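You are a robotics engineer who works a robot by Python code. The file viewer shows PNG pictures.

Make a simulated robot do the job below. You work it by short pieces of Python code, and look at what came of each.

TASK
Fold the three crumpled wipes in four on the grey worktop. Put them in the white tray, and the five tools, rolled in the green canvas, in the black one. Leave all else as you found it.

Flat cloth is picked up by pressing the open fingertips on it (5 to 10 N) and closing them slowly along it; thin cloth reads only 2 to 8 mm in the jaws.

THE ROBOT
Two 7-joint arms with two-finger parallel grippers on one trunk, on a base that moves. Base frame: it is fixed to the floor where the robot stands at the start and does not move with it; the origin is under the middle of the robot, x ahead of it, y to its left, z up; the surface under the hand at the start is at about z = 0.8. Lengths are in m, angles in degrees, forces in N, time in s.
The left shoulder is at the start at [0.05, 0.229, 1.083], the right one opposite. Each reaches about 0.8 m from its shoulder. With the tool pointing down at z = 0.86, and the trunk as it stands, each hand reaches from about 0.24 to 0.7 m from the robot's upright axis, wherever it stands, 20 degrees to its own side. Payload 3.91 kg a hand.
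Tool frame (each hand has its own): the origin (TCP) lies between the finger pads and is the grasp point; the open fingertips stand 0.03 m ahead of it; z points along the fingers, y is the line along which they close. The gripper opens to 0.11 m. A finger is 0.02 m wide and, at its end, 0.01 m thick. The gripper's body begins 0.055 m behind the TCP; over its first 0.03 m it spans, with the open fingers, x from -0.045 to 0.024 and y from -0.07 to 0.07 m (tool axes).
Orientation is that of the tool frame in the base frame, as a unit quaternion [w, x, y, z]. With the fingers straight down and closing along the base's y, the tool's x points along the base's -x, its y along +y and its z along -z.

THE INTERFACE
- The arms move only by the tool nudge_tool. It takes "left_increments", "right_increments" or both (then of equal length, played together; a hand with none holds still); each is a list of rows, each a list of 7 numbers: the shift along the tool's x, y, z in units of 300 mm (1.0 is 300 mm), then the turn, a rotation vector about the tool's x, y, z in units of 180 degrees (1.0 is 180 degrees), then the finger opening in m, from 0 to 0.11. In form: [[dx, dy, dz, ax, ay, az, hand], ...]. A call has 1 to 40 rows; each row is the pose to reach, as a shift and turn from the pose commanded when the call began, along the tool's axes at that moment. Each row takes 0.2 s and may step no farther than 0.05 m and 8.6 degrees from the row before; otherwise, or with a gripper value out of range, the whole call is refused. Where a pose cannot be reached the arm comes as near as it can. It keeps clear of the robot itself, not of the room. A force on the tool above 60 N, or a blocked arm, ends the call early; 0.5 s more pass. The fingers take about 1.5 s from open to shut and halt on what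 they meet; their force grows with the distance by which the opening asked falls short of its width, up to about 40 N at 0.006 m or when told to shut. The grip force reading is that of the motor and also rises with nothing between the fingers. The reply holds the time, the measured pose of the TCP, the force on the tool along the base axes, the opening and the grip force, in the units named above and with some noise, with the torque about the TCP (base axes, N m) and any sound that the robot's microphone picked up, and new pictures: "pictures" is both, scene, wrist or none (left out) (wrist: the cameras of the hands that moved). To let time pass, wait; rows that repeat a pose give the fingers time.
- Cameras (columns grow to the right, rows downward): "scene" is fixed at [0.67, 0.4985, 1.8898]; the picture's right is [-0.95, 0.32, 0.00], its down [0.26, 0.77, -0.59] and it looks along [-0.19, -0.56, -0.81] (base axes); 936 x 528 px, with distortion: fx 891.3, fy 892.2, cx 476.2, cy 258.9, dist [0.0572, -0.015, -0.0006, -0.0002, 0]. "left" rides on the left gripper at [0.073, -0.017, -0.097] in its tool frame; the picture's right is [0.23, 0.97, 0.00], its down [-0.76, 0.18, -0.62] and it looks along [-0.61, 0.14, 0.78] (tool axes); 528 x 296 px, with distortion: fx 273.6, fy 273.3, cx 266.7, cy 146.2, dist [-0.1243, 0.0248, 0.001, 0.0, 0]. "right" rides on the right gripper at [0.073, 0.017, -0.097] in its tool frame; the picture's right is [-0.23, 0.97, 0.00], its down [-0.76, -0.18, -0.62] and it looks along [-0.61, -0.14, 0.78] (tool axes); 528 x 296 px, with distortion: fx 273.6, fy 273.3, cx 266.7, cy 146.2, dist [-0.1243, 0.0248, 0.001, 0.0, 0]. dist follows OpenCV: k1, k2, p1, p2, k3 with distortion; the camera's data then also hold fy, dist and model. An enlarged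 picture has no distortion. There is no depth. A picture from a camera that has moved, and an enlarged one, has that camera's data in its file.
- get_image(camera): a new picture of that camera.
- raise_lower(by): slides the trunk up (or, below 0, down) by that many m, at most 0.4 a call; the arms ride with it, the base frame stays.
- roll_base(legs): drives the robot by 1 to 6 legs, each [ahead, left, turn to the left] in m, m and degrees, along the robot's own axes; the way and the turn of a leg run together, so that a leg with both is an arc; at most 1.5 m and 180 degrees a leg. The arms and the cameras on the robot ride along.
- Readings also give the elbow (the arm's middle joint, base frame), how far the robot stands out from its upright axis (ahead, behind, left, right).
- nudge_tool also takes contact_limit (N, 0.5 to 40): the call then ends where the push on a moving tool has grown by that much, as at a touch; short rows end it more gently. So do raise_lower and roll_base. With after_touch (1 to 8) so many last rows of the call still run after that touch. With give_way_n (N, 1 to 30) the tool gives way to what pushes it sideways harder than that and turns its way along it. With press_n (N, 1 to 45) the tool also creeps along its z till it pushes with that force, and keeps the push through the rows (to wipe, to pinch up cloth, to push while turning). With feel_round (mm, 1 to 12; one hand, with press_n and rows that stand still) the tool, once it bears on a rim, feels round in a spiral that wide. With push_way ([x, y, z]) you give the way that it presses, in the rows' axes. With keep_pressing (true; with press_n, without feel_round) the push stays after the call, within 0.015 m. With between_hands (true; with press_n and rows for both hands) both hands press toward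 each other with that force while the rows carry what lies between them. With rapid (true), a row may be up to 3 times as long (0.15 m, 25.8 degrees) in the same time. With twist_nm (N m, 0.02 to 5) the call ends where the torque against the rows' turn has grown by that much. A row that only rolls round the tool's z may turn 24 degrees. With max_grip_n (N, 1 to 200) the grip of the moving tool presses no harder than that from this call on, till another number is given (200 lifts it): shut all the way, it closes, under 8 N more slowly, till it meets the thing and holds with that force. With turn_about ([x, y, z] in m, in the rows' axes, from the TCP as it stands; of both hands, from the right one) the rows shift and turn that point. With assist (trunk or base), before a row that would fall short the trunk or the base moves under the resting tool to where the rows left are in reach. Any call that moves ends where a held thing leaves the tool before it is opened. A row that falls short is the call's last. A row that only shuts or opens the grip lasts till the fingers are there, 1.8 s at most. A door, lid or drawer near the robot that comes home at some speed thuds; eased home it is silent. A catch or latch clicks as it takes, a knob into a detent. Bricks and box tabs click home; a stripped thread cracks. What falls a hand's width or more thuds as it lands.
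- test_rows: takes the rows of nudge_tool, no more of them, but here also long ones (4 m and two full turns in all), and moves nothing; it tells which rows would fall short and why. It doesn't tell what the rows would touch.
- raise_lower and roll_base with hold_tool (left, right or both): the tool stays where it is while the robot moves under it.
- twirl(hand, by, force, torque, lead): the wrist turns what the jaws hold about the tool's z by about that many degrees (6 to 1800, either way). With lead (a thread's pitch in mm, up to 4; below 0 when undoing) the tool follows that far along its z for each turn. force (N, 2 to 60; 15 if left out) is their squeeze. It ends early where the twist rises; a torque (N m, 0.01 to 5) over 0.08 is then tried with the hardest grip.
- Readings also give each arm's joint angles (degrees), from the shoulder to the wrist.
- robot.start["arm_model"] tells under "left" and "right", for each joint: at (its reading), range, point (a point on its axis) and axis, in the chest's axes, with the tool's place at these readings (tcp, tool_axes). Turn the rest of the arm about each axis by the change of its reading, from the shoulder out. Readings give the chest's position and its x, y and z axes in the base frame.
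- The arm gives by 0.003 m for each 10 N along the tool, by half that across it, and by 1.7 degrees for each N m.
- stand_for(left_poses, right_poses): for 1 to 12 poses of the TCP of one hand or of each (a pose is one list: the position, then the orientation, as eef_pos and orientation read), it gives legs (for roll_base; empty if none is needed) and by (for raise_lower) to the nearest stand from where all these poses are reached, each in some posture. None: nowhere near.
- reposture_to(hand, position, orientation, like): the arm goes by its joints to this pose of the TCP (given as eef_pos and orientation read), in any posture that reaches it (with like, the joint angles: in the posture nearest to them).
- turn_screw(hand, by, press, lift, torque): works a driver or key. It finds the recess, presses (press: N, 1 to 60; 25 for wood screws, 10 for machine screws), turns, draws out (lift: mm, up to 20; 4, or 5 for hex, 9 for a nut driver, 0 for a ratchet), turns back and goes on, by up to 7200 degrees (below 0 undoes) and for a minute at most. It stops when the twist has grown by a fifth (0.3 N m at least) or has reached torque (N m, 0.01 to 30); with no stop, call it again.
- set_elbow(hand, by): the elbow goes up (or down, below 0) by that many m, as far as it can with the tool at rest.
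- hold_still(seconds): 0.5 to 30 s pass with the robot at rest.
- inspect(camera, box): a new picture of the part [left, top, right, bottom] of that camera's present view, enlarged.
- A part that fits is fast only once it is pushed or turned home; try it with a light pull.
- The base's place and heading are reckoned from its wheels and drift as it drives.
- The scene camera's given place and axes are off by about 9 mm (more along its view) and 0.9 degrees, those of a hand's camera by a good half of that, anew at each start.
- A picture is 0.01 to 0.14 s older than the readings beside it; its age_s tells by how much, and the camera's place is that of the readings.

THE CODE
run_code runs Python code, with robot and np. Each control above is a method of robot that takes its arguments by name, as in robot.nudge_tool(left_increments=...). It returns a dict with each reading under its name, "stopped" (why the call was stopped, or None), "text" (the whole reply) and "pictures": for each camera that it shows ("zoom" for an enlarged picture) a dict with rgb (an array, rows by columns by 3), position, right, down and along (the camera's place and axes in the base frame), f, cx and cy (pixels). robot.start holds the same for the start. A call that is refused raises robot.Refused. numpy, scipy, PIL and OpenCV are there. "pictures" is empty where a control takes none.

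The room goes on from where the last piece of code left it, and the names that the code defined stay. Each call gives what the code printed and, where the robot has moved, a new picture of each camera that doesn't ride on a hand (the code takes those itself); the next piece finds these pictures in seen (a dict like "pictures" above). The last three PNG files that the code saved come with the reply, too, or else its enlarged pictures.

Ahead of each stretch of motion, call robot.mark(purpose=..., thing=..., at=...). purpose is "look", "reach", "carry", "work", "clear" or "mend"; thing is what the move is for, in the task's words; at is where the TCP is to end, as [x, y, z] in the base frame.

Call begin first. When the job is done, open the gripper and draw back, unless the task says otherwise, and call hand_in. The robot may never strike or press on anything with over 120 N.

Request:
begin()

```text
The code runs in /workdir/runs/start0.
t: 0.0
left_eef_pos: [0.4123, 0.0584, 1.0173]
left_orientation: [-0.002, 0.002, 1.0, 0.002]
left_wrist_force: [0.0, 0.0, 0.0]
left_ft_torque: [0.0, 0.0, 0.0]
left_grip_width: 0.1099
left_grasp_force: 0.0
left_joint angles: [112.2, 25.2, -93.9, 100.7, -69.1, 92.0, -105.0]
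left_elbow: [0.3181, 0.343, 1.1909]
right_eef_pos: [0.3783, -0.3196, 0.9952]
right_orientation: [0.001, 0.003, 1.0, 0.001]
right_wrist_force: [0.0, 0.0, 0.0]
right_ft_torque: [0.0, 0.0, 0.0]
right_grip_width: 0.1099
right_grasp_force: 0.2
right_joint angles: [-22.2, 122.6, 27.1, 116.4, -62.3, 78.0, -142.3]
right_elbow: [0.132, -0.485, 1.238]
trunk travel left (down, up): [-0.303, 0.2]
robot x, y, heading: [0.0009, -0.0004, 0.0]
stands out: [0.46, 0.3, 0.4, 0.56]
chest position: [-0.0001, -0.0, 1.083]
chest axes: [[1.0, 0.0, 0.0], [0.0, 1.0, 0.0], [0.0, 0.0, 1.0]]
at 0 s; pictures: scene
```

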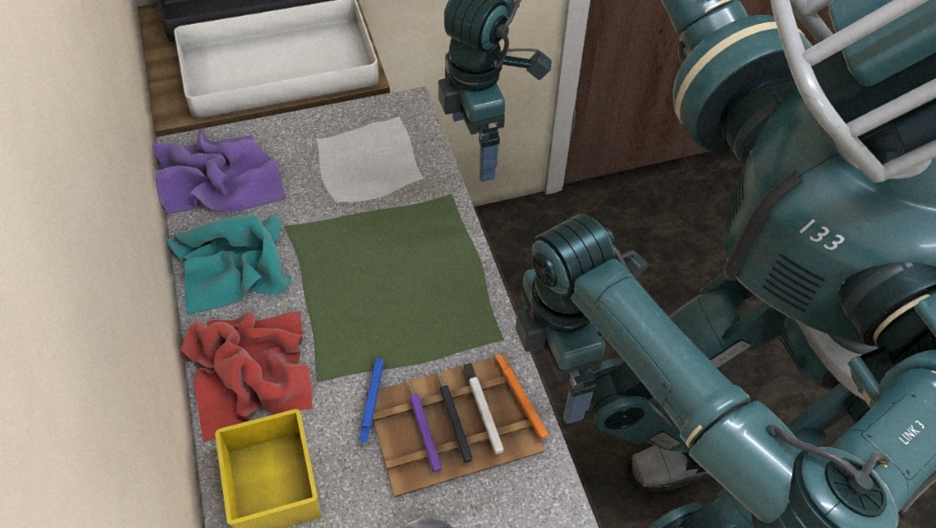

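```python
import json
print(robot.start.keys())
for k,v in robot.start.items():
    if k not in('pictures',): print(k, v)
p=robot.start['pictures']
for k in p: print(k,{a:b for a,b in p[k].items() if a!='rgb'})
r=robot.inspect(camera='scene',box=[330,330,590,528])
print(r['text'])
r=robot.inspect(camera='scene',box=[130,0,450,180])
r=robot.inspect(camera='scene',box=[130,110,370,460])
```

```text
dict_keys(['stopped', 'text', 't', 'left_eef_pos', 'left_orientation', 'left_wrist_force', 'left_ft_torque', 'left_grip_width', 'left_grasp_force', 'left_joint angles', 'left_elbow', 'right_eef_pos', 'right_orientation', 'right_wrist_force', 'right_ft_torque', 'right_grip_width', 'right_grasp_force', 'right_joint angles', 'right_elbow', 'trunk travel left (down, up)', 'robot x, y, heading', 'stands out', 'chest position', 'chest axes', 'pictures', 'arm_model'])
stopped None
text t: 0.0
left_eef_pos: [0.4123, 0.0584, 1.0173]
left_orientation: [-0.002, 0.002, 1.0, 0.002]
left_wrist_force: [0.0, 0.0, 0.0]
left_ft_torque: [0.0, 0.0, 0.0]
left_grip_width: 0.1099
left_grasp_force: 0.0
left_joint angles: [112.2, 25.2, -93.9, 100.7, -69.1, 92.0, -105.0]
left_elbow: [0.3181, 0.343, 1.1909]
right_eef_pos: [0.3783, -0.3196, 0.9952]
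right_orientation: [0.001, 0.003, 1.0, 0.001]
right_wrist_force: [0.0, 0.0, 0.0]
right_ft_torque: [0.0, 0.0, 0.0]
right_grip_width: 0.1099
right_grasp_force: 0.2
right_joint angles: [-22.2, 122.6, 27.1, 116.4, -62.3, 78.0, -142.3]
right_elbow: [0.132, -0.485, 1.238]
trunk travel left (down, up): [-0.303, 0.2]
robot x, y, heading: [0.0009, -0.0004, 0.0]
stands out: [0.46, 0.3, 0.4, 0.56]
chest position: [-0.0001, -0.0, 1.083]
chest axes: [[1.0, 0.0, 0.0], [0.0, 1.0, 0.0], [0.0, 0.0, 1.0]]
t 0.0
left_eef_pos [0.4123, 0.0584, 1.0173]
left_orientation [-0.002, 0.002, 1.0, 0.002]
left_wrist_force [0.0, 0.0, 0.0]
left_ft_torque [0.0, 0.0, 0.0]
left_grip_width 0.1099
left_grasp_force 0.0
left_joint angles [112.2, 25.2, -93.9, 100.7, -69.1, 92.0, -105.0]
left_elbow [0.3181, 0.343, 1.1909]
right_eef_pos [0.3783, -0.3196, 0.9952]
right_orientation [0.001, 0.003, 1.0, 0.001]
right_wrist_force [0.0, 0.0, 0.0]
right_ft_torque [0.0, 0.0, 0.0]
right_grip_width 0.1099
right_grasp_force 0.2
right_joint angles [-22.2, 122.6, 27.1, 116.4, -62.3, 78.0, -142.3]
right_elbow [0.132, -0.485, 1.238]
trunk travel left (down, up) [-0.303, 0.2]
robot x, y, heading [0.0009, -0.0004, 0.0]
stands out [0.46, 0.3, 0.4, 0.56]
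chest position [-0.0001, -0.0, 1.083]
chest axes [[1.0, 0.0, 0.0], [0.0, 1.0, 0.0], [0.0, 0.0, 1.0]]
arm_model {'left': {'at': [112.16, 25.17, -93.95, 100.69, -69.12, 92.01, -105.04], 'range': [[-66.0, 170.0], [-23.0, 147.0], [-147.0, 147.0], [2.0, 144.0], [-164.0, 164.0], [-115.0, 115.0], [-172.0, 172.0]], 'point': [[0.05, 0.1646, 0.0], [0.05, 0.229, 0.0], [0.128, 0.2685, 0.0317], [0.3182, 0.3428, 0.1077], [0.3608, 0.255, 0.1178], [0.4131, 0.0579, 0.1242], [0.4129, 0.0581, 0.0692]], 'axis': [[0.0, -1.0, 0.0], [-0.3771, 0.0, 0.9262], [-0.8382, -0.4252, -0.3413], [0.3491, 0.0623, -0.935], [-0.2561, 0.9661, -0.0313], [0.9666, 0.2561, -0.0032], [0.004, -0.0029, 1.0]], 'slides': [False, False, False, False, False, False, False], 'tcp': [0.4123, 0.0585, -0.0658], 'tool_axes': [[-1.0, 0.0035, 0.004], [0.0036, 1.0, 0.0028], [-0.004, 0.0029, -1.0]]}, 'right': {'at': [-22.19, 122.59, 27.06, 116.43, -62.29, 78.03, -142.33], 'range': [[-66.0, 170.0], [-23.0, 147.0], [-147.0, 147.0], [2.0, 144.0], [-164.0, 164.0], [-115.0, 115.0], [-172.0, 172.0]], 'point': [[0.05, -0.1646, 0.0], [0.05, -0.229, 0.0], [0.0689, -0.3074, 0.0464], [0.1324, -0.4853, 0.155], [0.2194, -0.4411, 0.1444], [0.378, -0.3199, 0.1025], [0.3781, -0.3198, 0.0475]], 'axis': [[0.0, -1.0, 0.0], [-0.9259, 0.0, 0.3777], [0.2034, -0.8425, 0.4987], [-0.1378, 0.4797, 0.8665], [0.7775, 0.5944, -0.2054], [-0.6073, 0.7944, 0.0002], [0.0016, 0.0015, -1.0]], 'slides': [False, False, False, False, False, False, False], 'tcp': [0.3783, -0.3196, -0.0875], 'tool_axes': [[-1.0, 0.0048, -0.0016], [0.0048, 1.0, 0.0015], [0.0016, 0.0015, -1.0]]}}
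scene {'position': array([0.67  , 0.4985, 1.8898]), 'right': array([-0.9484,  0.3172,  0.    ]), 'down': array([ 0.256 ,  0.7655, -0.5903]), 'along': array([-0.1872, -0.5598, -0.8072]), 'f': 891.3, 'cx': 476.2, 'cy': 258.9, 'fy': 892.2, 'dist': array([ 0.0572, -0.015 , -0.0006, -0.0002,  0.    ]), 'model': 'radial', 'age_s': 0.113}
right {'position': array([ 0.305 , -0.3029,  1.0936]), 'right': array([2.305e-01, 9.730e-01, 9.000e-04]), 'down': array([ 0.7612, -0.1808,  0.6228]), 'along': array([ 0.6061, -0.1428, -0.7824]), 'f': 273.6, 'cx': 266.7, 'cy': 146.2, 'fy': 273.3, 'dist': array([-0.1243,  0.0248,  0.001 ,  0.    ,  0.    ]), 'model': 'radial', 'age_s': 0.094}
left {'position': array([0.3392, 0.0407, 1.1148]), 'right': array([-0.2252,  0.9743,  0.0038]), 'down': array([0.7656, 0.1746, 0.6191]), 'along': array([ 0.6025,  0.1423, -0.7853]), 'f': 273.6, 'cx': 266.7, 'cy': 146.2, 'fy': 273.3, 'dist': array([-0.1243,  0.0248,  0.001 ,  0.    ,  0.    ]), 'model': 'radial', 'age_s': 0.113}
2.67 times; it has an f, cx and cy of its own
at 0 s; pictures: 002_zoom.png, 003_zoom.png, 004_zoom.png
```

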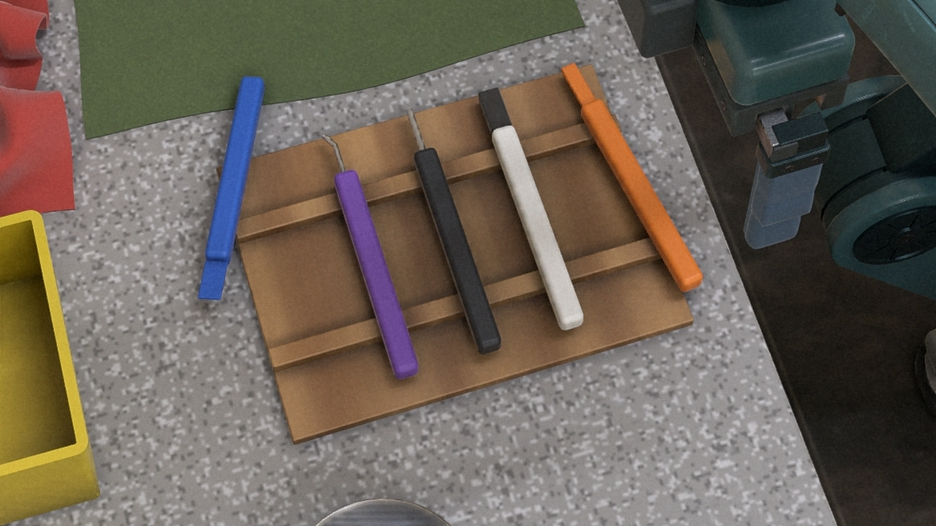

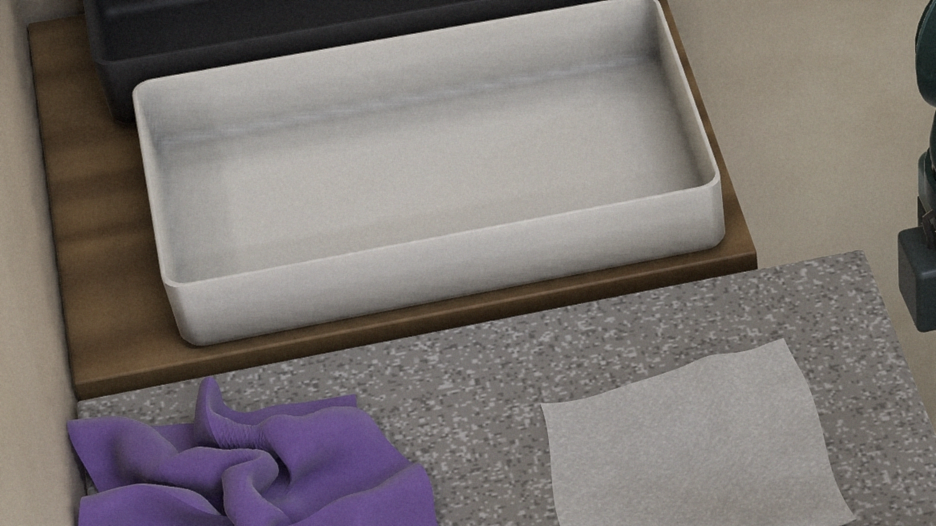

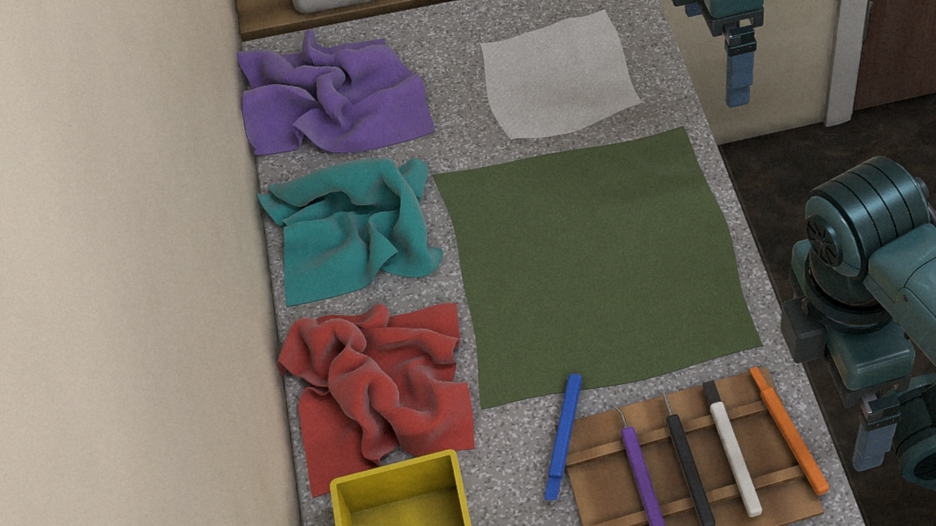

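```python
import cv2, numpy as np
from PIL import Image
from scipy.spatial.transform import Rotation as Rot, Slerp
np.set_printoptions(precision=4,suppress=True)
def Kd(c):
    K=np.array([[c['f'],0,c['cx']],[0,c.get('fy',c['f']),c['cy']],[0,0,1.]])
    d=c.get('dist'); d=np.zeros(5) if d is None else np.array(d,float)
    return K,d
def Rc(c): return np.array([c['right'],c['down'],c['along']],float)
def proj(c,P):
    P=np.atleast_2d(np.array(P,float)); q=(P-np.array(c['position']))@Rc(c).T
    K,d=Kd(c); x=q[:,0]/q[:,2]; y=q[:,1]/q[:,2]; r2=x*x+y*y
    k=1+d[0]*r2+d[1]*r2**2+d[4]*r2**3
    xd=x*k+2*d[2]*x*y+d[3]*(r2+2*x*x); yd=y*k+d[2]*(r2+2*y*y)+2*d[3]*x*y
    o=np.stack([K[0,0]*xd+K[0,2],K[1,1]*yd+K[1,2]],1)
    o[(q[:,2]<=0)|(r2>2.5)]=-1000
    return o
def ray(c,uv):
    K,d=Kd(c); n=cv2.undistortPointsIter(np.array(uv,float).reshape(-1,1,2),K,d,None,None,(3,50,1e-9)).reshape(-1,2)
    v=np.c_[n,np.ones(len(n))]@Rc(c); return v/np.linalg.norm(v,axis=1,keepdims=True)
def bp(c,uv,z):
    v=ray(c,uv); p=np.array(c['position']); t=(z-p[2])/v[:,2]
    return p+v*t[:,None]
def tri(cs,uvs):
    A=np.zeros((3,3));b=np.zeros(3)
    for c,uv in zip(cs,uvs):
        v=ray(c,uv)[0];M=np.eye(3)-np.outer(v,v);A+=M;b+=M@np.array(c['position'])
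    X=np.linalg.solve(A,b)
    return X,[np.round(proj(c,X)[0]-np.array(uv),1) for c,uv in zip(cs,uvs)]
def save(img,name,s=1):
    if s!=1: img=cv2.resize(img,None,fx=s,fy=s,interpolation=cv2.INTER_CUBIC)
    Image.fromarray(np.ascontiguousarray(img)).save(name)
def top(c,x0,x1,y0,y1,z=0.8,res=0.001,grid=0.05):
    # up = +x, left = +y
    xs=np.arange(x1,x0,-res); ys=np.arange(y1,y0,-res)
    X,Y=np.meshgrid(xs,ys,indexing='ij')
    uv=proj(c,np.c_[X.ravel(),Y.ravel(),np.full(X.size,z)]).astype(np.float32)
    im=cv2.remap(np.ascontiguousarray(c['rgb']),uv[:,0].reshape(X.shape),uv[:,1].reshape(X.shape),cv2.INTER_CUBIC)
    if grid:
        ov=im.copy()
        for x in np.arange(np.ceil(x0/grid)*grid,x1,grid):
            r=int(round((x1-x)/res)); cv2.line(ov,(0,r),(im.shape[1],r),(255,255,0),1)
        for y in np.arange(np.ceil(y0/grid)*grid,y1,grid):
            r=int(round((y1-y)/res)); cv2.line(ov,(r,0),(r,im.shape[0]),(255,255,0),1)
        im=cv2.addWeighted(ov,0.3,im,0.7,0)
        for x in np.arange(np.ceil(x0/grid)*grid,x1,grid):
            r=int(round((x1-x)/res)); cv2.putText(im,'%.2f'%x,(0,r-2),0,0.4,(255,255,255),1)
        for y in np.arange(np.ceil(y0/grid)*grid,y1,grid):
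            r=int(round((y1-y)/res)); cv2.putText(im,'%.2f'%y,(r-15,12),0,0.4,(255,255,255),1)
    return im
S0=robot.start['pictures']
save(top(S0['scene'],0.35,1.1,-0.9,0.55),'top.png')
save(S0['left']['rgb'],'l.png',2); save(S0['right']['rgb'],'r.png',2)
```

```text
at 0 s; pictures: top.png, l.png, r.png
```

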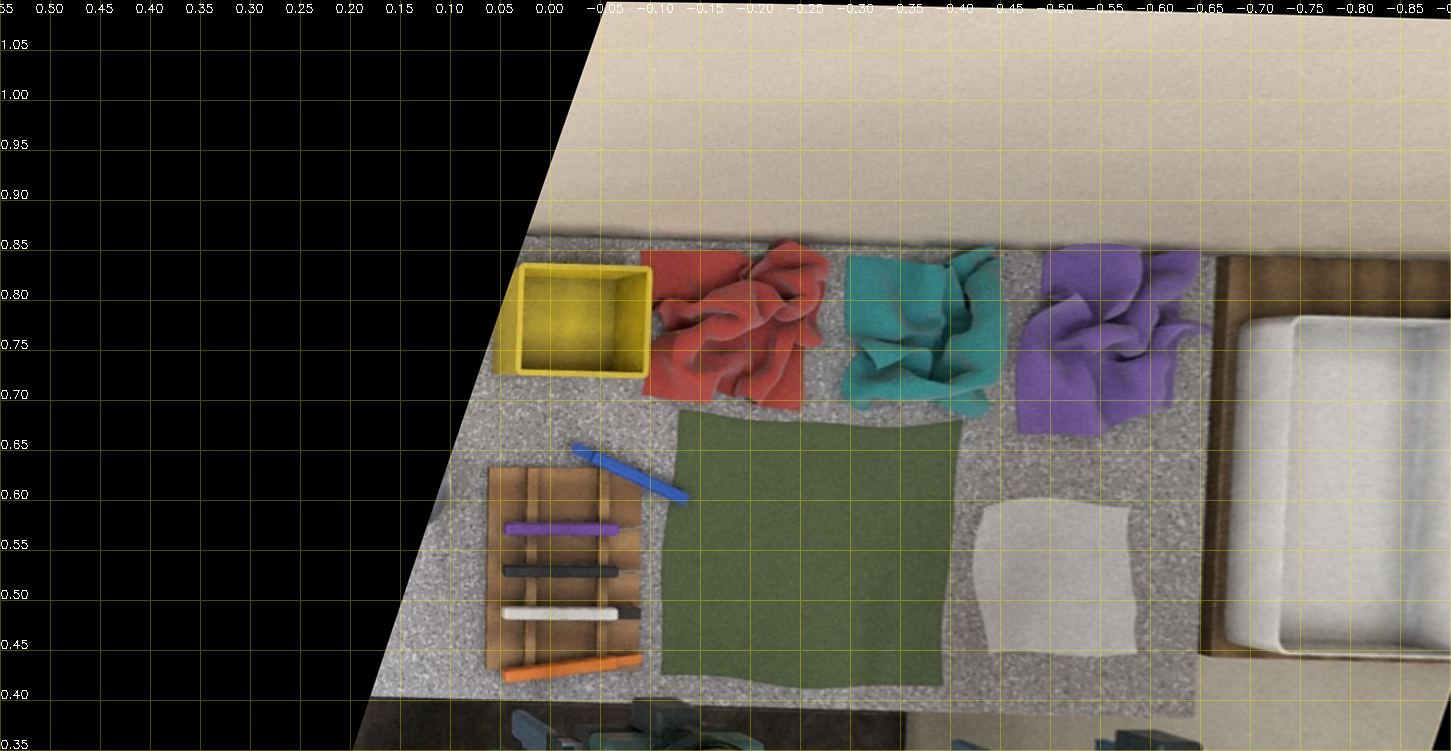

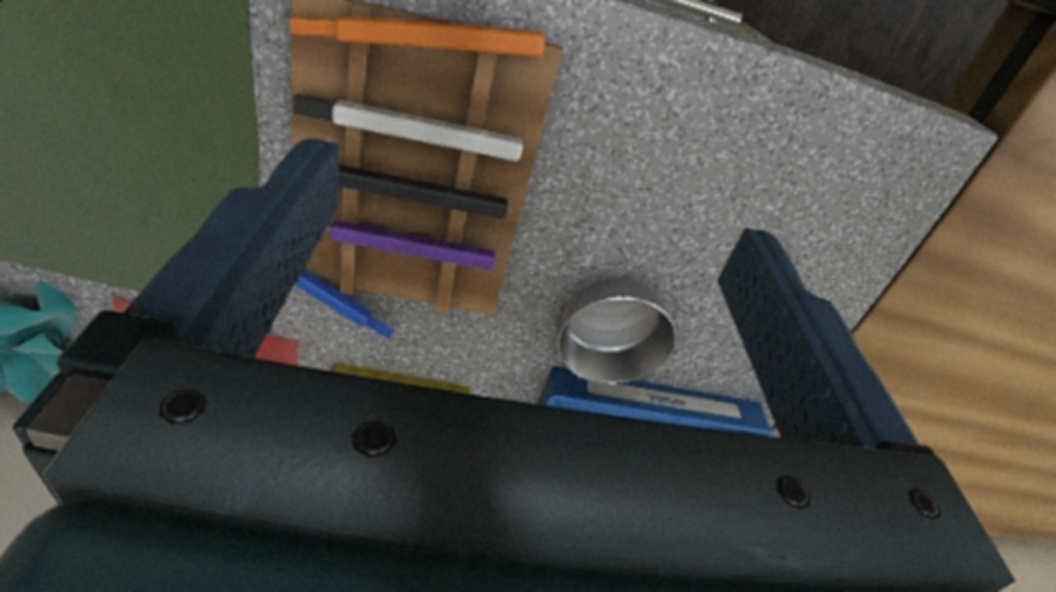

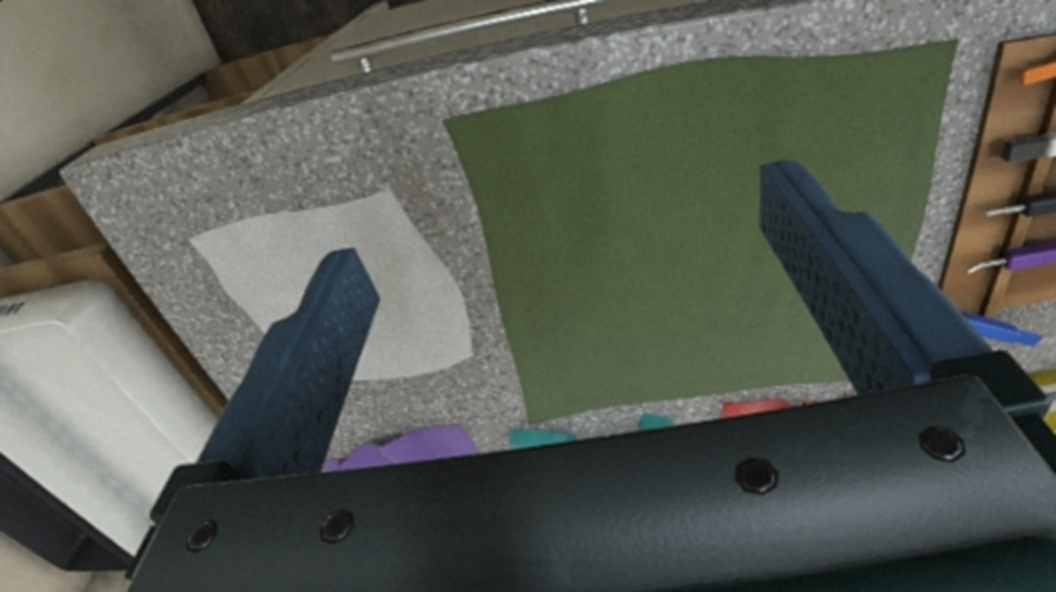

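```python
Z={}
for n,b in dict(red=[130,300,380,445],teal=[140,200,340,320],purple=[130,115,330,225]).items():
    Z[n]=robot.inspect(camera='scene',box=b)['pictures']['zoom']
```

```text
at 0 s; pictures: 005_zoom.png, 006_zoom.png, 007_zoom.png
```

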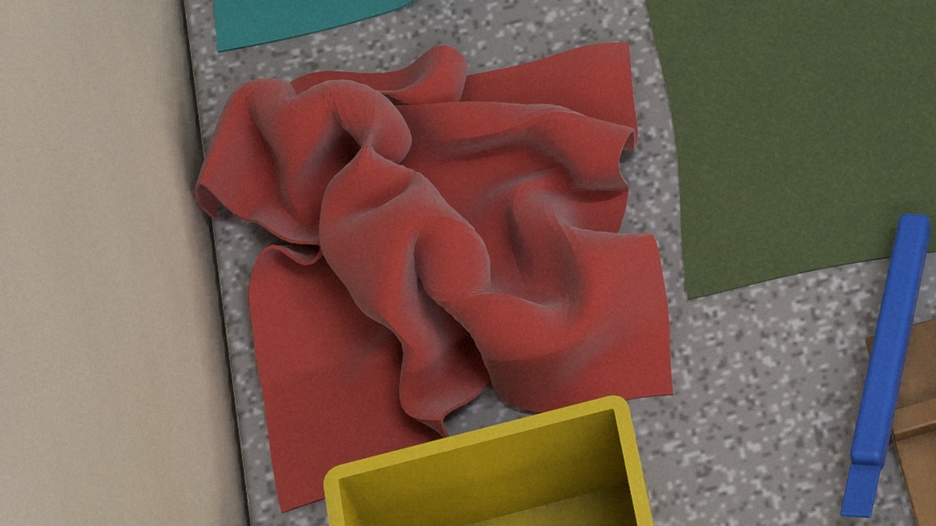

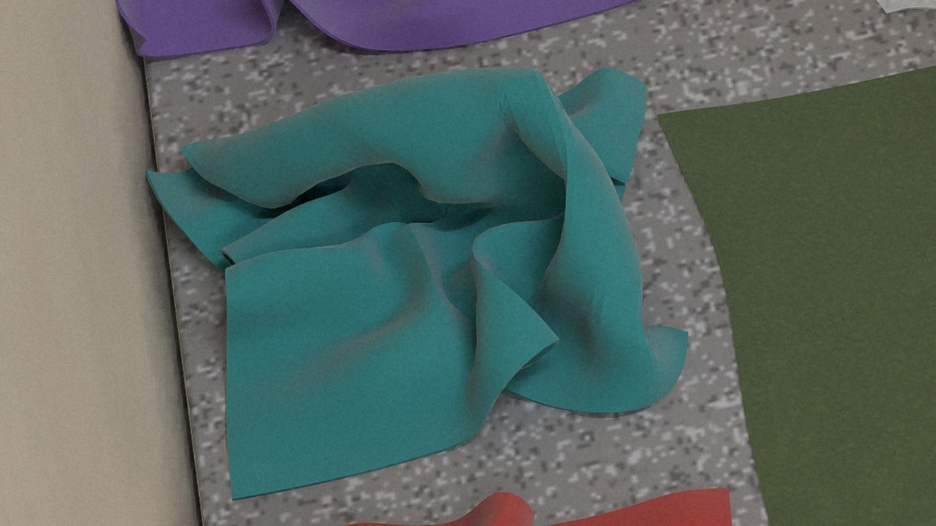

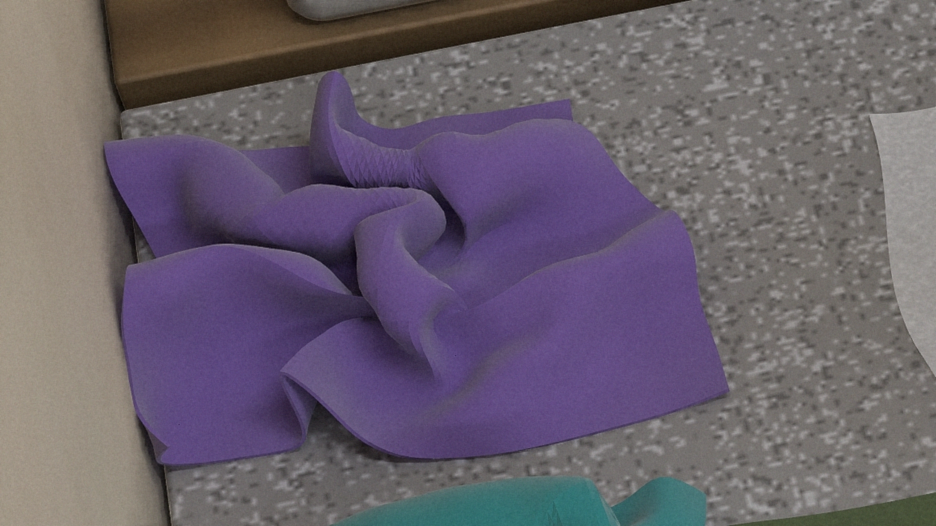

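```python
save(top(S0['left'],0.3,0.95,-0.4,0.6),'tl.png'); save(top(S0['right'],0.3,0.95,-1.1,0.1),'tr.png')
```

```text
at 0 s; pictures: tl.png, tr.png
```

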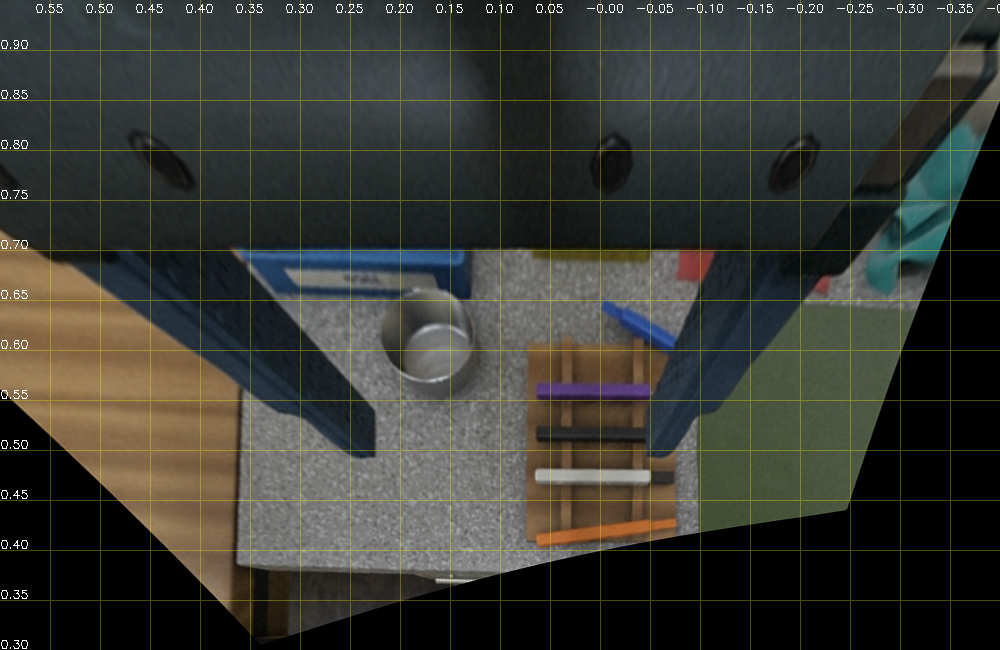

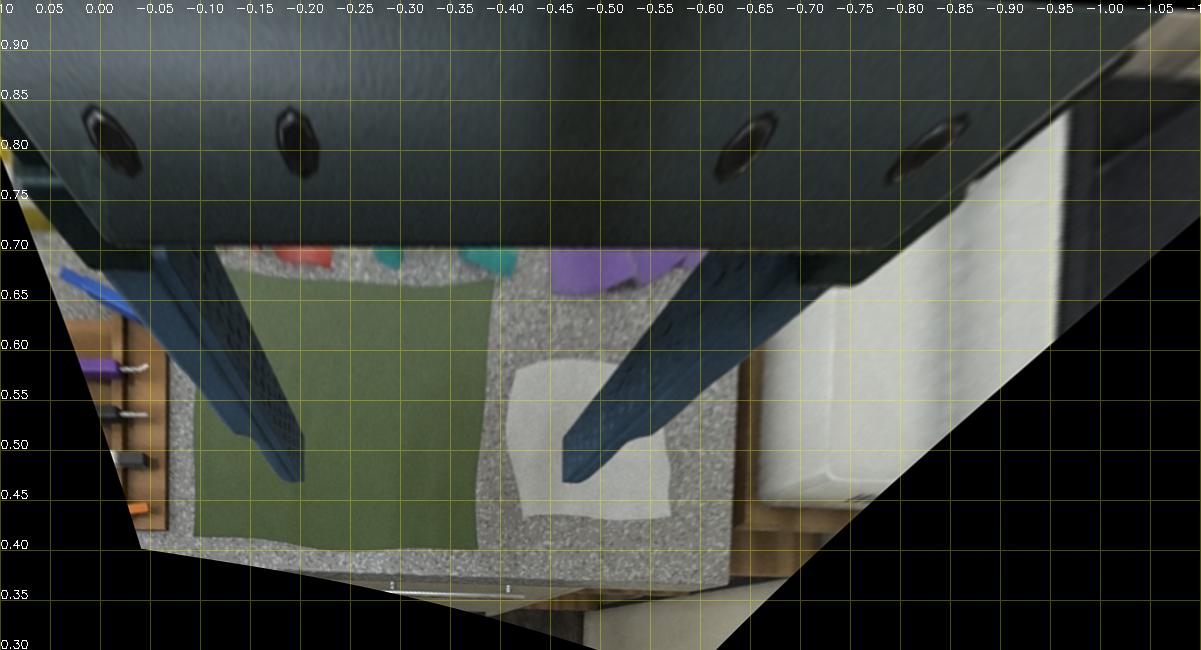

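```python
Z['l1']=robot.inspect(camera='left',box=[250,120,430,230])['pictures']['zoom']
Z['l2']=robot.inspect(camera='left',box=[110,0,310,190])['pictures']['zoom']
Z['r1']=robot.inspect(camera='right',box=[0,60,200,296])['pictures']['zoom']
print(Z['l1']['rgb'].shape,{a:b for a,b in Z['l1'].items() if a!='rgb'})
```

```text
(296, 528, 3) {'position': array([0.3392, 0.0407, 1.1148]), 'right': array([-0.2252,  0.9743,  0.0038]), 'down': array([0.7656, 0.1746, 0.6191]), 'along': array([ 0.6025,  0.1423, -0.7853]), 'f': 696.6, 'cx': 65.3, 'cy': 70.2, 'age_s': 0.113}
at 0 s; pictures: 008_zoom.png, 009_zoom.png, 010_zoom.png
```

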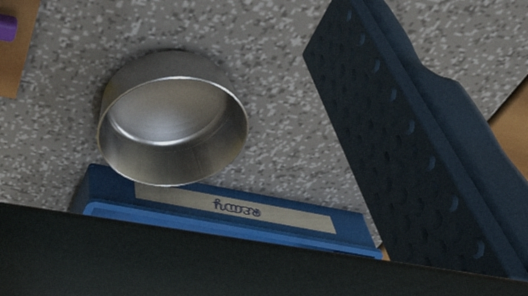

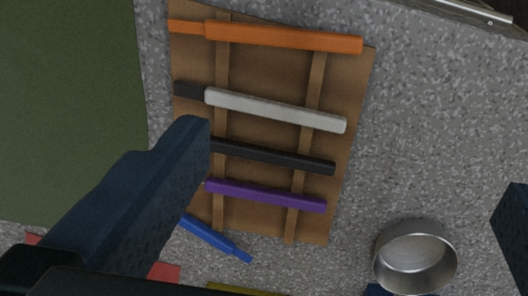

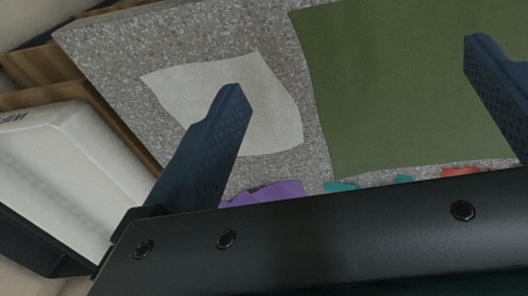

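```python
import time
def tips(pos,q,w):
    R=Rot.from_quat([q[1],q[2],q[3],q[0]]).as_matrix(); out=[]
    for s in(1,-1):
        for x,y in((.01,0),(-.01,0),(-.01,.01),(.01,.01)):
            out.append(np.array(pos)+R@np.array([x,s*(w/2+y),0.03]))
    return np.array(out)
st=robot.start
for h,b,nm in(('right',[420,90,560,190],'a.png'),('left',[510,335,670,430],'b.png')):
    z=robot.inspect(camera='scene',box=b)['pictures']['zoom']; Z['tip'+h]=z
    im=z['rgb'].copy(); uv=proj(z,tips(st[h+'_eef_pos'],st[h+'_orientation'],0.11)); print(uv)
    for u in uv: cv2.circle(im,(int(u[0]),int(u[1])),2,(255,0,0),-1)
    save(im,nm)
z=robot.inspect(camera='scene',box=[480,250,900,528])['pictures']['zoom']; save(z['rgb'],'c.png'); Z['base']=z
print(bp(S0['scene'],[[632,460],[640,490],[598,410],[520,290]],0.05))
```

```text
[[562.4998 446.9639]
 [490.0559 464.8362]
 [502.5053 492.4129]
 [575.2444 474.3749]
 [429.6359 161.2001]
 [360.2898 177.3908]
 [349.1085 152.623 ]
 [418.1858 136.5733]]
[[493.5005 421.8923]
 [401.1169 450.4669]
 [420.0671 493.8084]
 [512.908  464.9114]
 [293.6964 -20.999 ]
 [206.0673   4.3618]
 [189.4694 -33.5998]
 [276.69   -58.6959]]
[[ 0.0928 -0.1529  0.05  ]
 [ 0.105  -0.0854  0.05  ]
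 [ 0.1157 -0.287   0.05  ]
 [ 0.1702 -0.6518  0.05  ]]
at 0 s; pictures: a.png, b.png, c.png
```

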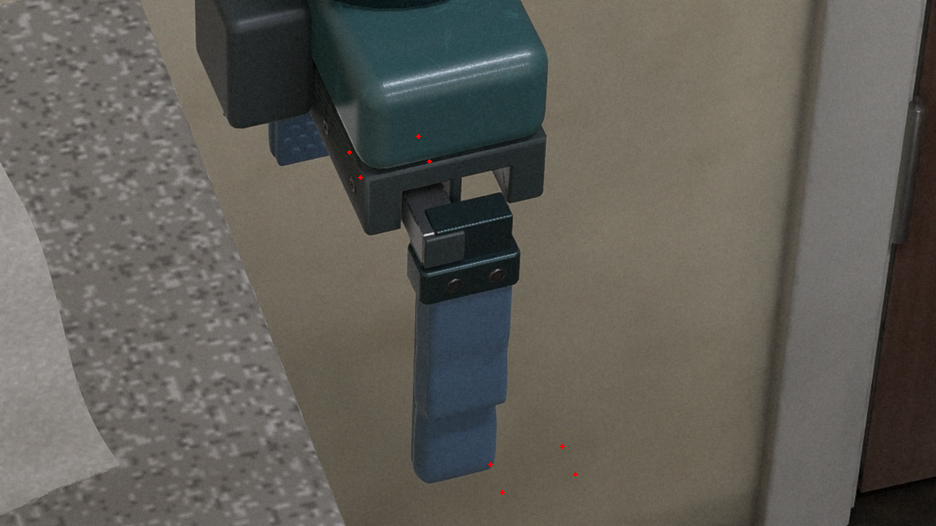

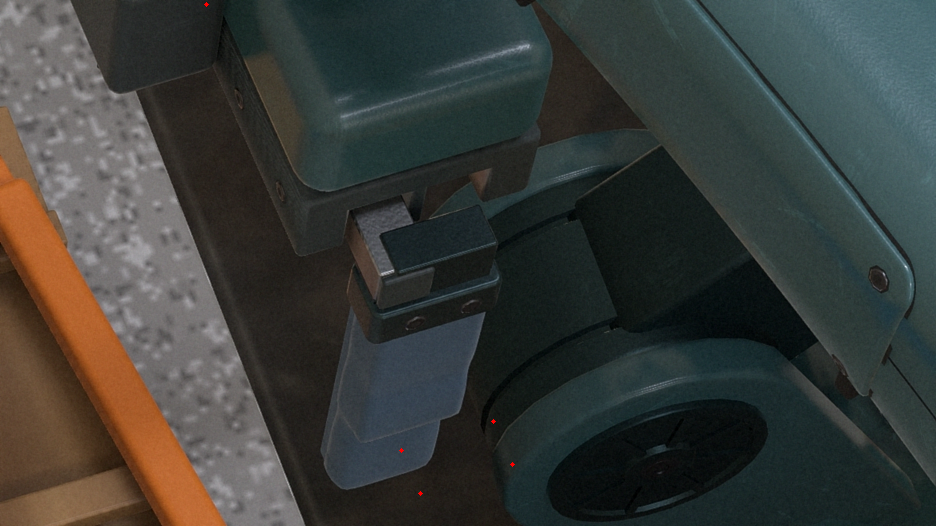

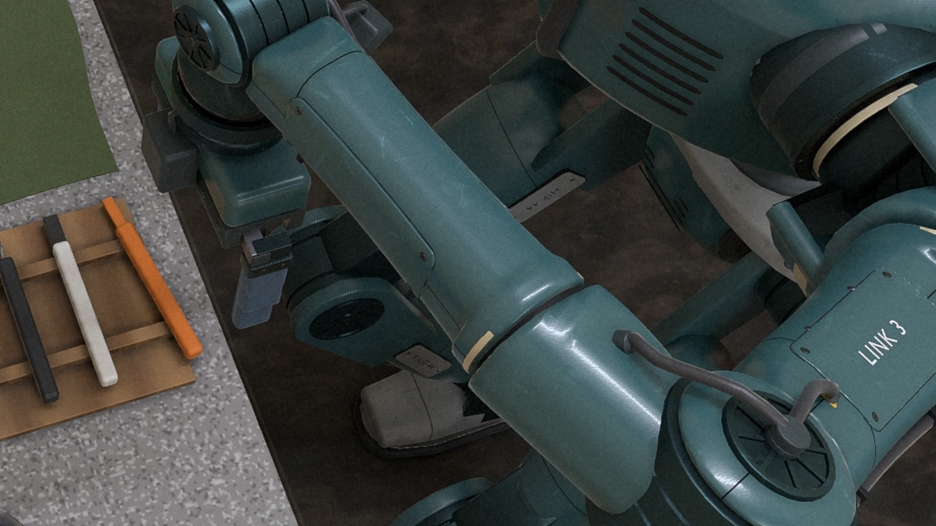

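```python
def zoom(cam,box): return robot.inspect(camera=cam,box=[int(round(b)) for b in box])['pictures']['zoom']
ZS=[zoom('scene',b) for b in ([270,80,510,215],[270,130,510,265],[300,250,560,396],[300,380,600,528],[130,330,390,476])]
ZR=[zoom('right',b) for b in ([20,20,180,110],[140,0,300,90],[160,140,320,230],[370,0,528,90],[400,70,528,170],[40,100,200,190])]
ZL=[zoom('left',b) for b in ([100,0,240,80],[240,0,400,90],[240,70,400,160],[140,120,300,210])]
def gray(im): return cv2.cvtColor(im,cv2.COLOR_RGB2GRAY).astype(np.float32)
def match(ca,cb,x0,x1,y0,y1,z,res=0.0007,ps=40,sr=55,thr=0.6,step=24):
    A=top(ca,x0,x1,y0,y1,z,res,0);B=top(cb,x0,x1,y0,y1,z,res,0)
    ga,gb=[cv2.GaussianBlur(gray(i),(0,0),1.0)-cv2.GaussianBlur(gray(i),(0,0),6) for i in(A,B)]
    hs=cv2.cvtColor(A,cv2.COLOR_RGB2HSV); ok=(hs[...,1]<50)&(hs[...,2]>60)
    out=[]
    for r in range(sr,A.shape[0]-ps-sr,step):
        for c in range(sr,A.shape[1]-ps-sr,step):
            if ok[r:r+ps,c:c+ps].mean()<0.97: continue
            t=ga[r:r+ps,c:c+ps]
            if t.std()<3: continue
            m=cv2.matchTemplate(gb[r-sr:r+ps+sr,c-sr:c+ps+sr],t,cv2.TM_CCOEFF_NORMED)
            _,v,_,l=cv2.minMaxLoc(m)
            if v<thr or min(l)<1 or max(l)>=2*sr: continue
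            def sub(a,b,c): return 0.5*(a-c)/(a-2*b+c)
            dc=l[0]-sr+sub(*m[l[1],l[0]-1:l[0]+2]); dr=l[1]-sr+sub(*m[l[1]-1:l[1]+2,l[0]])
            Pa=np.array([x1-(r+ps/2)*res,y1-(c+ps/2)*res,z]); Pb=Pa-np.array([dr*res,dc*res,0])
            out.append((Pa,Pb,v))
    return out
MT={}
for nm,Zs in(('right',ZR),('left',ZL)):
    MT[nm]=[]
    for a in Zs:
        for b in ZS:
            MT[nm]+=match(a,b,0.32,0.76,-0.7,0.25,0.8,thr=0.55)
    print(nm,len(MT[nm]))
    for m in MT[nm][::max(1,len(MT[nm])//25)]: print(m[0][:2],(m[1]-m[0])[:2],round(m[2],2))
save(ZR[0]['rgb'],'a.png')
```

```text
right 208
[ 0.4219 -0.4577] [ 0.0133 -0.0144] 0.85
[ 0.4051 -0.5249] [ 0.0139 -0.0147] 0.98
[ 0.3883 -0.5249] [ 0.014  -0.0146] 0.99
[ 0.4219 -0.4913] [ 0.013  -0.0145] 0.78
[ 0.3883 -0.4409] [ 0.0136 -0.0142] 0.78
[ 0.3883 -0.6089] [0.0365 0.0238] 0.61
[ 0.3883 -0.3401] [0.0252 0.0329] 1.0
[ 0.4051 -0.4241] [ 0.0134 -0.0142] 0.97
[ 0.3883 -0.4241] [ 0.0135 -0.0141] 0.97
[ 0.6403 -0.4241] [0.0196 0.035 ] 1.0
[ 0.6235 -0.4073] [0.0364 0.0182] 1.0
[ 0.6067 -0.4073] [0.0101 0.0322] 1.0
[ 0.5899 -0.4241] [ 0.0109 -0.0161] 0.83
[ 0.5563 -0.4073] [ 0.0114 -0.016 ] 0.88
[ 0.6403 -0.4409] [ 0.011 -0.016] 0.97
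[ 0.6235 -0.4241] [ 0.0111 -0.0159] 0.97
[ 0.6067 -0.4241] [ 0.0113 -0.0158] 0.96
[ 0.5899 -0.4409] [ 0.0099 -0.0162] 0.78
[ 0.5563 -0.4241] [ 0.0103 -0.0164] 0.9
[ 0.5227 -0.5921] [ 0.0135 -0.0156] 0.93
[ 0.4891 -0.6089] [ 0.0139 -0.0156] 0.97
[ 0.4555 -0.6089] [ 0.0141 -0.0155] 0.98
[ 0.4387 -0.5921] [ 0.014  -0.0152] 0.98
[ 0.5395 -0.6089] [-0.0056 -0.021 ] 0.75
[ 0.4723 -0.5753] [-0.0329 -0.0167] 0.95
[ 0.4387 -0.5249] [0.0134 0.0057] 0.77
left 127
[0.4555 0.1639] [0.0287 0.0308] 1.0
[0.4387 0.1975] [0.0358 0.0007] 1.0
[0.4387 0.1135] [ 0.024  -0.0067] 0.95
[0.4219 0.1303] [ 0.0236 -0.0062] 0.96
[0.4051 0.1471] [ 0.0231 -0.0057] 0.97
[0.3883 0.1471] [ 0.0231 -0.0056] 0.87
[0.5731 0.1639] [-0.0091  0.0049] 1.0
[0.5563 0.0967] [ 0.0278 -0.0081] 0.91
[0.5227 0.1975] [ 0.0319 -0.026 ] 1.0
[0.5227 0.0967] [ 0.0265 -0.0077] 0.95
[0.5059 0.0967] [ 0.0259 -0.0077] 0.95
[0.4891 0.1303] [ 0.0254 -0.0066] 0.89
[0.4723 0.1639] [0.0258 0.0259] 1.0
[0.4555 0.1807] [0.0188 0.0168] 1.0
[ 0.6403 -0.0713] [0.0224 0.0139] 1.0
[0.6739 0.0127] [ 0.0332 -0.0119] 0.82
[0.6571 0.1135] [0.0181 0.0168] 1.0
[0.6571 0.0295] [ 0.0324 -0.0112] 0.92
[0.6403 0.1135] [0.0266 0.0198] 1.0
[0.6403 0.0127] [ 0.0317 -0.0118] 0.9
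[0.6067 0.0967] [ 0.0299 -0.0085] 0.57
[0.6739 0.0631] [-0.0026 -0.0028] 1.0
[ 0.6739 -0.0209] [ 0.0334 -0.0134] 0.84
[0.6571 0.0463] [0.0056 0.0169] 0.93
[ 0.6571 -0.0713] [ 0.0331 -0.0154] 0.88
[0.6235 0.0631] [-0.0203  0.0013] 0.97
at 0 s; pictures: a.png
```

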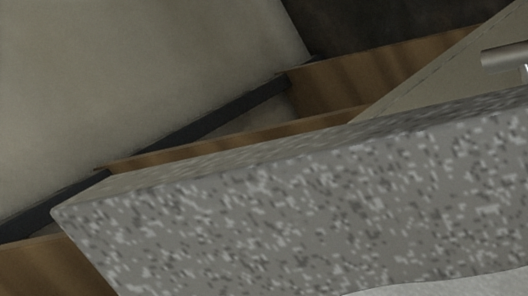

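```python
from scipy.optimize import least_squares
def corr(c,p):
    R=Rc(c); u,_,vt=np.linalg.svd(R); R=u@vt
    R2=Rot.from_rotvec(p[:3]).as_matrix()@R
    d=dict(c); d['right'],d['down'],d['along']=R2; d['position']=np.array(c['position'])+R.T@p[3:6]; return d
def redo(c,p,P,z):
    # point P seen under nominal camera c -> point on plane z under corrected camera
    q=(P-c['position'])@Rc(c).T; d=corr(c,p); v=q@Rc(d); t=(z-d['position'][2])/v[:,2]
    return d['position']+v*t[:,None]
OBS=[]
for nm,ex in(('right',lambda P:np.array([0.0125,-0.0152])),('left',lambda P:np.array([0.023+(P[0]-0.4)*0.036,-0.006-(0.15-P[1])*0.04]))):
    g=[m for m in MT[nm] if m[2]<0.995 and np.linalg.norm((m[1]-m[0])[:2]-ex(m[0]))<0.006]
    OBS.append((nm,S0[nm],np.array([m[0] for m in g]),np.array([m[1] for m in g]))); print(nm,len(g))
TIPO=[(Z['tipright'],tips(st['right_eef_pos'],st['right_orientation'],0.11)[[2,3]],np.array([[421,485],[496,467]])),
      (Z['tipleft'],tips(st['left_eef_pos'],st['left_orientation'],0.11)[[2,3]],np.array([[337,493],[431,463]]))]
def res(x):
    P=dict(scene=x[0:6],right=x[6:12],left=x[12:18]); z=x[18]; r=[]
    for nm,c,A,B in OBS:
        r.append(((redo(c,P[nm],A,z)-redo(S0['scene'],P['scene'],B,z))[:,:2]/0.001/np.sqrt(len(A)/30)).ravel())
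    for c,X,uv in TIPO: r.append(((proj(corr(c,P['scene']),X)-uv)/12).ravel())
    r.append(x[0:3]/0.01);r.append(x[3:6]/np.array([.006,.006,.012]))
    for o in(6,12): r.append(x[o:o+3]/0.007);r.append(x[o+3:o+6]/0.004)
    r.append([(z-0.8)/0.02])
    return np.concatenate(r)
s=least_squares(res,np.r_[np.zeros(18),0.8],loss='soft_l1'); x=s.x
print(np.degrees(x[0:3]),x[3:6]);print(np.degrees(x[6:9]),x[9:12]);print(np.degrees(x[12:15]),x[15:18]);print(x[18],s.cost, np.sqrt(np.diag(np.linalg.inv(s.jac.T@s.jac)))[18])
CAL=dict(scene=x[0:6],right=x[6:12],left=x[12:18]); ZT=x[18]
print(res(x)[-27:])
sc=corr(S0['scene'],CAL['scene'])
save(top(sc,0.33,0.9,-0.9,0.2,ZT,0.0008),'top.png'); save(top(corr(S0['left'],CAL['left']),0.33,0.75,-0.2,0.45,ZT,0.0008),'tl.png')
```

```text
right 162
left 76
[ 0.0121 -0.9239  0.3693] [0.0007 0.002  0.0094]
[-0.1528  0.2122  0.2014] [-0.0025 -0.0049  0.0002]
[0.3666 0.4927 0.0391] [ 0.0008  0.0051 -0.0055]
0.8020685331812377 8.968690862879532 0.00437683563730005
[ 0.5297 -0.319   0.3939 -0.2826 -0.1203  0.0378 -0.1577  0.1389  0.0211
 -1.6124  0.6446  0.1192  0.3256  0.7869 -0.381   0.5292  0.5022 -0.6252
 -1.2296  0.0382  0.914   1.2286  0.0976  0.1982  1.2741 -1.378   0.1034]
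at 0 s; pictures: top.png, tl.png
```

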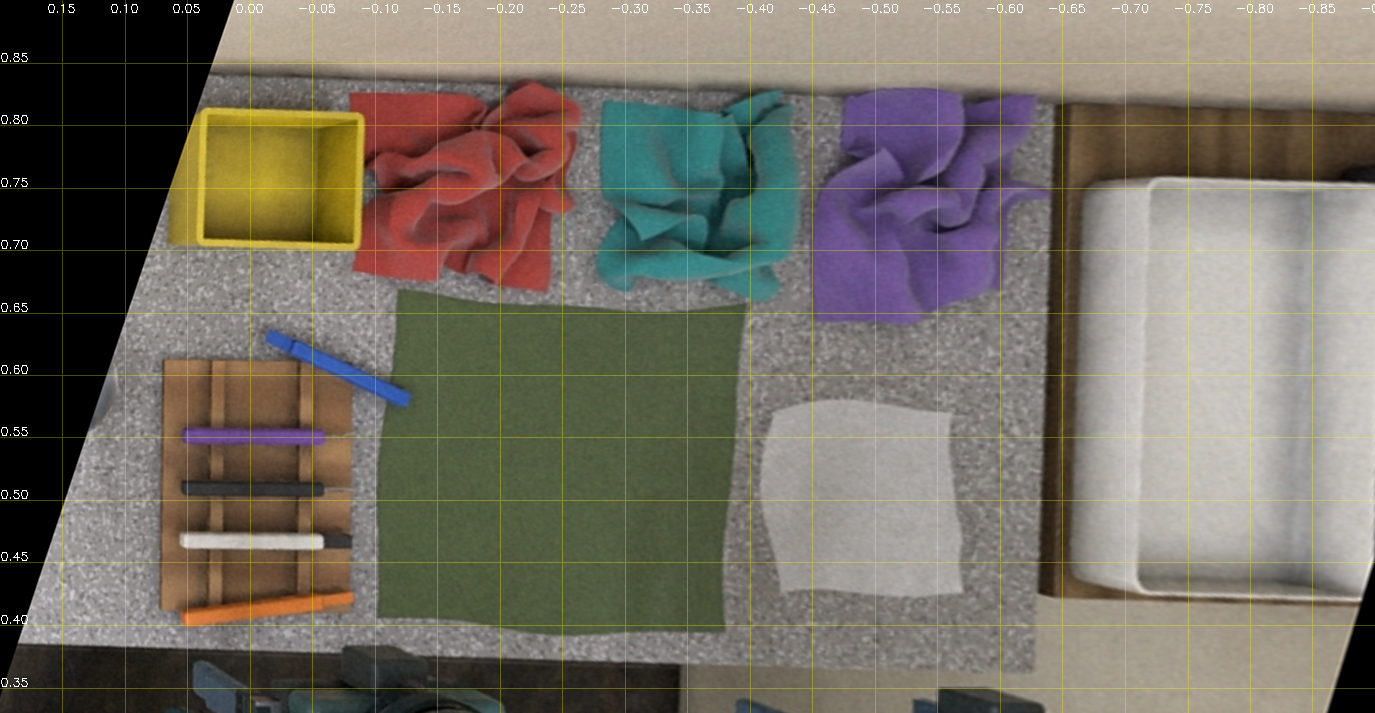

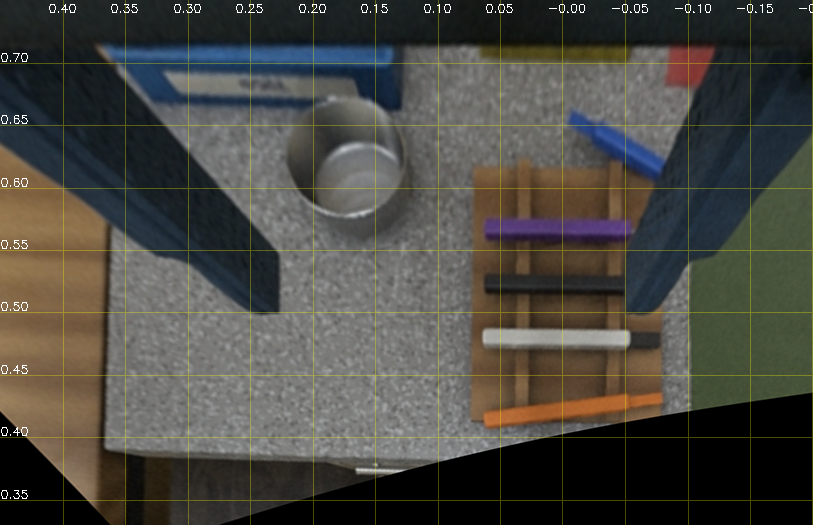

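```python
zc=corr(Z['tipleft'],CAL['scene'])
for uv in([660,470],[490,440]):
    v=ray(zc,uv)[0]; p=zc['position']
    for y in(-0.02,-0.05,-0.08): print(uv,y,p+v*(y-p[1])/v[1])
# handle / cabinet front
cr=corr(S0['right'],CAL['right']); cl=corr(S0['left'],CAL['left'])
for z in(0.76,0.72,0.68): print(z,bp(cr,[[167,28],[182,33],[292,8]],z))
AM=robot.start['arm_model']
def fk(h,q,chest=np.array([0,0,1.083]),full=False):
    m=AM[h]; R=np.eye(3); t=np.zeros(3); pts=[]
    for i in range(7):
        p=np.array(m['point'][i]); a=np.array(m['axis'][i]); a=a/np.linalg.norm(a)
        pts.append(R@p+t+chest)
        Ri=Rot.from_rotvec(a*np.radians(q[i]-m['at'][i])).as_matrix()
        t=t+R@(p-Ri@p); R=R@Ri
    T=R@np.array(m['tool_axes']).T
    if full: return R@np.array(m['tcp'])+t+chest,T,np.array(pts)
    return R@np.array(m['tcp'])+t+chest,T
def ori(phi,tilt=0,side=0):
    # tool down, camera side at azimuth phi; tilt: fingers lean to +x; side: fingers lean to +y
    c,s=np.cos(np.radians(phi)),np.sin(np.radians(phi))
    R=np.array([[c,s,0],[s,-c,0],[0,0,-1.]]).T
    return Rot.from_euler('x',side,degrees=True).as_matrix()@Rot.from_euler('y',-tilt,degrees=True).as_matrix()@R
def quat(R):
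    q=Rot.from_matrix(R).as_quat(); return [float(q[3]),float(q[0]),float(q[1]),float(q[2])]
def q2R(q): return Rot.from_quat([q[1],q[2],q[3],q[0]]).as_matrix()
def ik(h,p,R,q0,chest=np.array([0,0,1.083]),w=0.0003):
    rg=np.array(AM[h]['range'],float)
    def f(q):
        a,T=fk(h,q,chest); return np.r_[(a-p)*10,Rot.from_matrix(T@R.T).as_rotvec()*2,w*(q-q0)]
    s=least_squares(f,np.clip(q0,rg[:,0]+1.1,rg[:,1]-1.1),bounds=(rg[:,0]+1,rg[:,1]-1)); r=f(s.x)
    return s.x,np.linalg.norm(r[:3])/10,np.degrees(np.linalg.norm(r[3:6])/2)
print(ori(180), ori(90,20))
for x_ in(0.58,0.60,0.62,0.64,0.66):
    print(x_,ik('left',np.array([x_,0.075,0.832]),ori(90),np.array([100,25,-80,60,-80,90,100.])),ik('right',np.array([x_,-0.075,0.832]),ori(-90),np.array([100,25,80,60,80,90,100.]))[1:])
for x_ in(0.62,0.66,0.70):
    print(robot.stand_for(left_poses=[[x_,-0.46,0.832]+quat(ori(90))],right_poses=[[x_,-0.60,0.832]+quat(ori(-90))])['text'])
```

```text
[660, 470] -0.02 [ 0.2213 -0.02    0.5884]
[660, 470] -0.05 [ 0.1953 -0.05    0.5131]
[660, 470] -0.08 [ 0.1692 -0.08    0.4378]
[490, 440] -0.02 [ 0.2821 -0.02    0.6461]
[490, 440] -0.05 [ 0.2596 -0.05    0.5742]
[490, 440] -0.08 [ 0.2371 -0.08    0.5022]
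0.76 [[ 0.354  -0.4399  0.76  ]
 [ 0.3643 -0.4247  0.76  ]
 [ 0.3678 -0.2924  0.76  ]]
0.72 [[ 0.3604 -0.4563  0.72  ]
 [ 0.372  -0.4392  0.72  ]
 [ 0.3759 -0.291   0.72  ]]
0.68 [[ 0.3669 -0.4727  0.68  ]
 [ 0.3797 -0.4538  0.68  ]
 [ 0.3841 -0.2895  0.68  ]]
[[-1.  0.  0.]
 [ 0.  1.  0.]
 [ 0.  0. -1.]] [[ 0.      0.9397  0.342 ]
 [ 1.     -0.      0.    ]
 [ 0.      0.342  -0.9397]]
0.58 (array([ 85.1501,  11.8276, -93.5157,  56.9616, -91.5356,  83.6345,
       135.3692]), np.float64(6.469041202375523e-06), np.float64(0.003876237874905598)) (np.float64(0.029271197375240914), np.float64(7.962460851677761))
0.6 (array([ 85.008 ,   7.773 , -93.2491,  47.5462, -91.0139,  83.7657,
       129.9733]), np.float64(5.698977409087459e-06), np.float64(0.0029643560829092095)) (np.float64(0.019212530027357122), np.float64(5.228404319768574))
0.62 (array([ 84.752 ,   2.247 , -92.7933,  35.2134, -90.5858,  83.9802,
       123.1301]), np.float64(1.752464969699564e-05), np.float64(0.004562967582760645)) (np.float64(0.009133184268630367), np.float64(2.4816669624331578))
0.64 (array([ 84.2057, -10.1346, -91.4344,   9.0126, -90.5081,  84.0766,
       109.2507]), np.float64(0.0008134135819034462), np.float64(0.21963604087575322)) (np.float64(0.0007605724012335285), np.float64(0.20534618905072413))
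0.66 (array([ 84.2819, -10.3619, -91.5587,   7.6237, -90.4304,  81.3922,
       108.1033]), np.float64(0.011013723368173247), np.float64(2.9629857918363185)) (np.float64(0.010981819086835971), np.float64(2.954338906706456))
legs: [[0.075, -0.525, 0.0]]
by: 0.0
legs: [[0.075, -0.525, 0.0]]
by: 0.0
legs: None
by: None
at 0 s; pictures: scene
```

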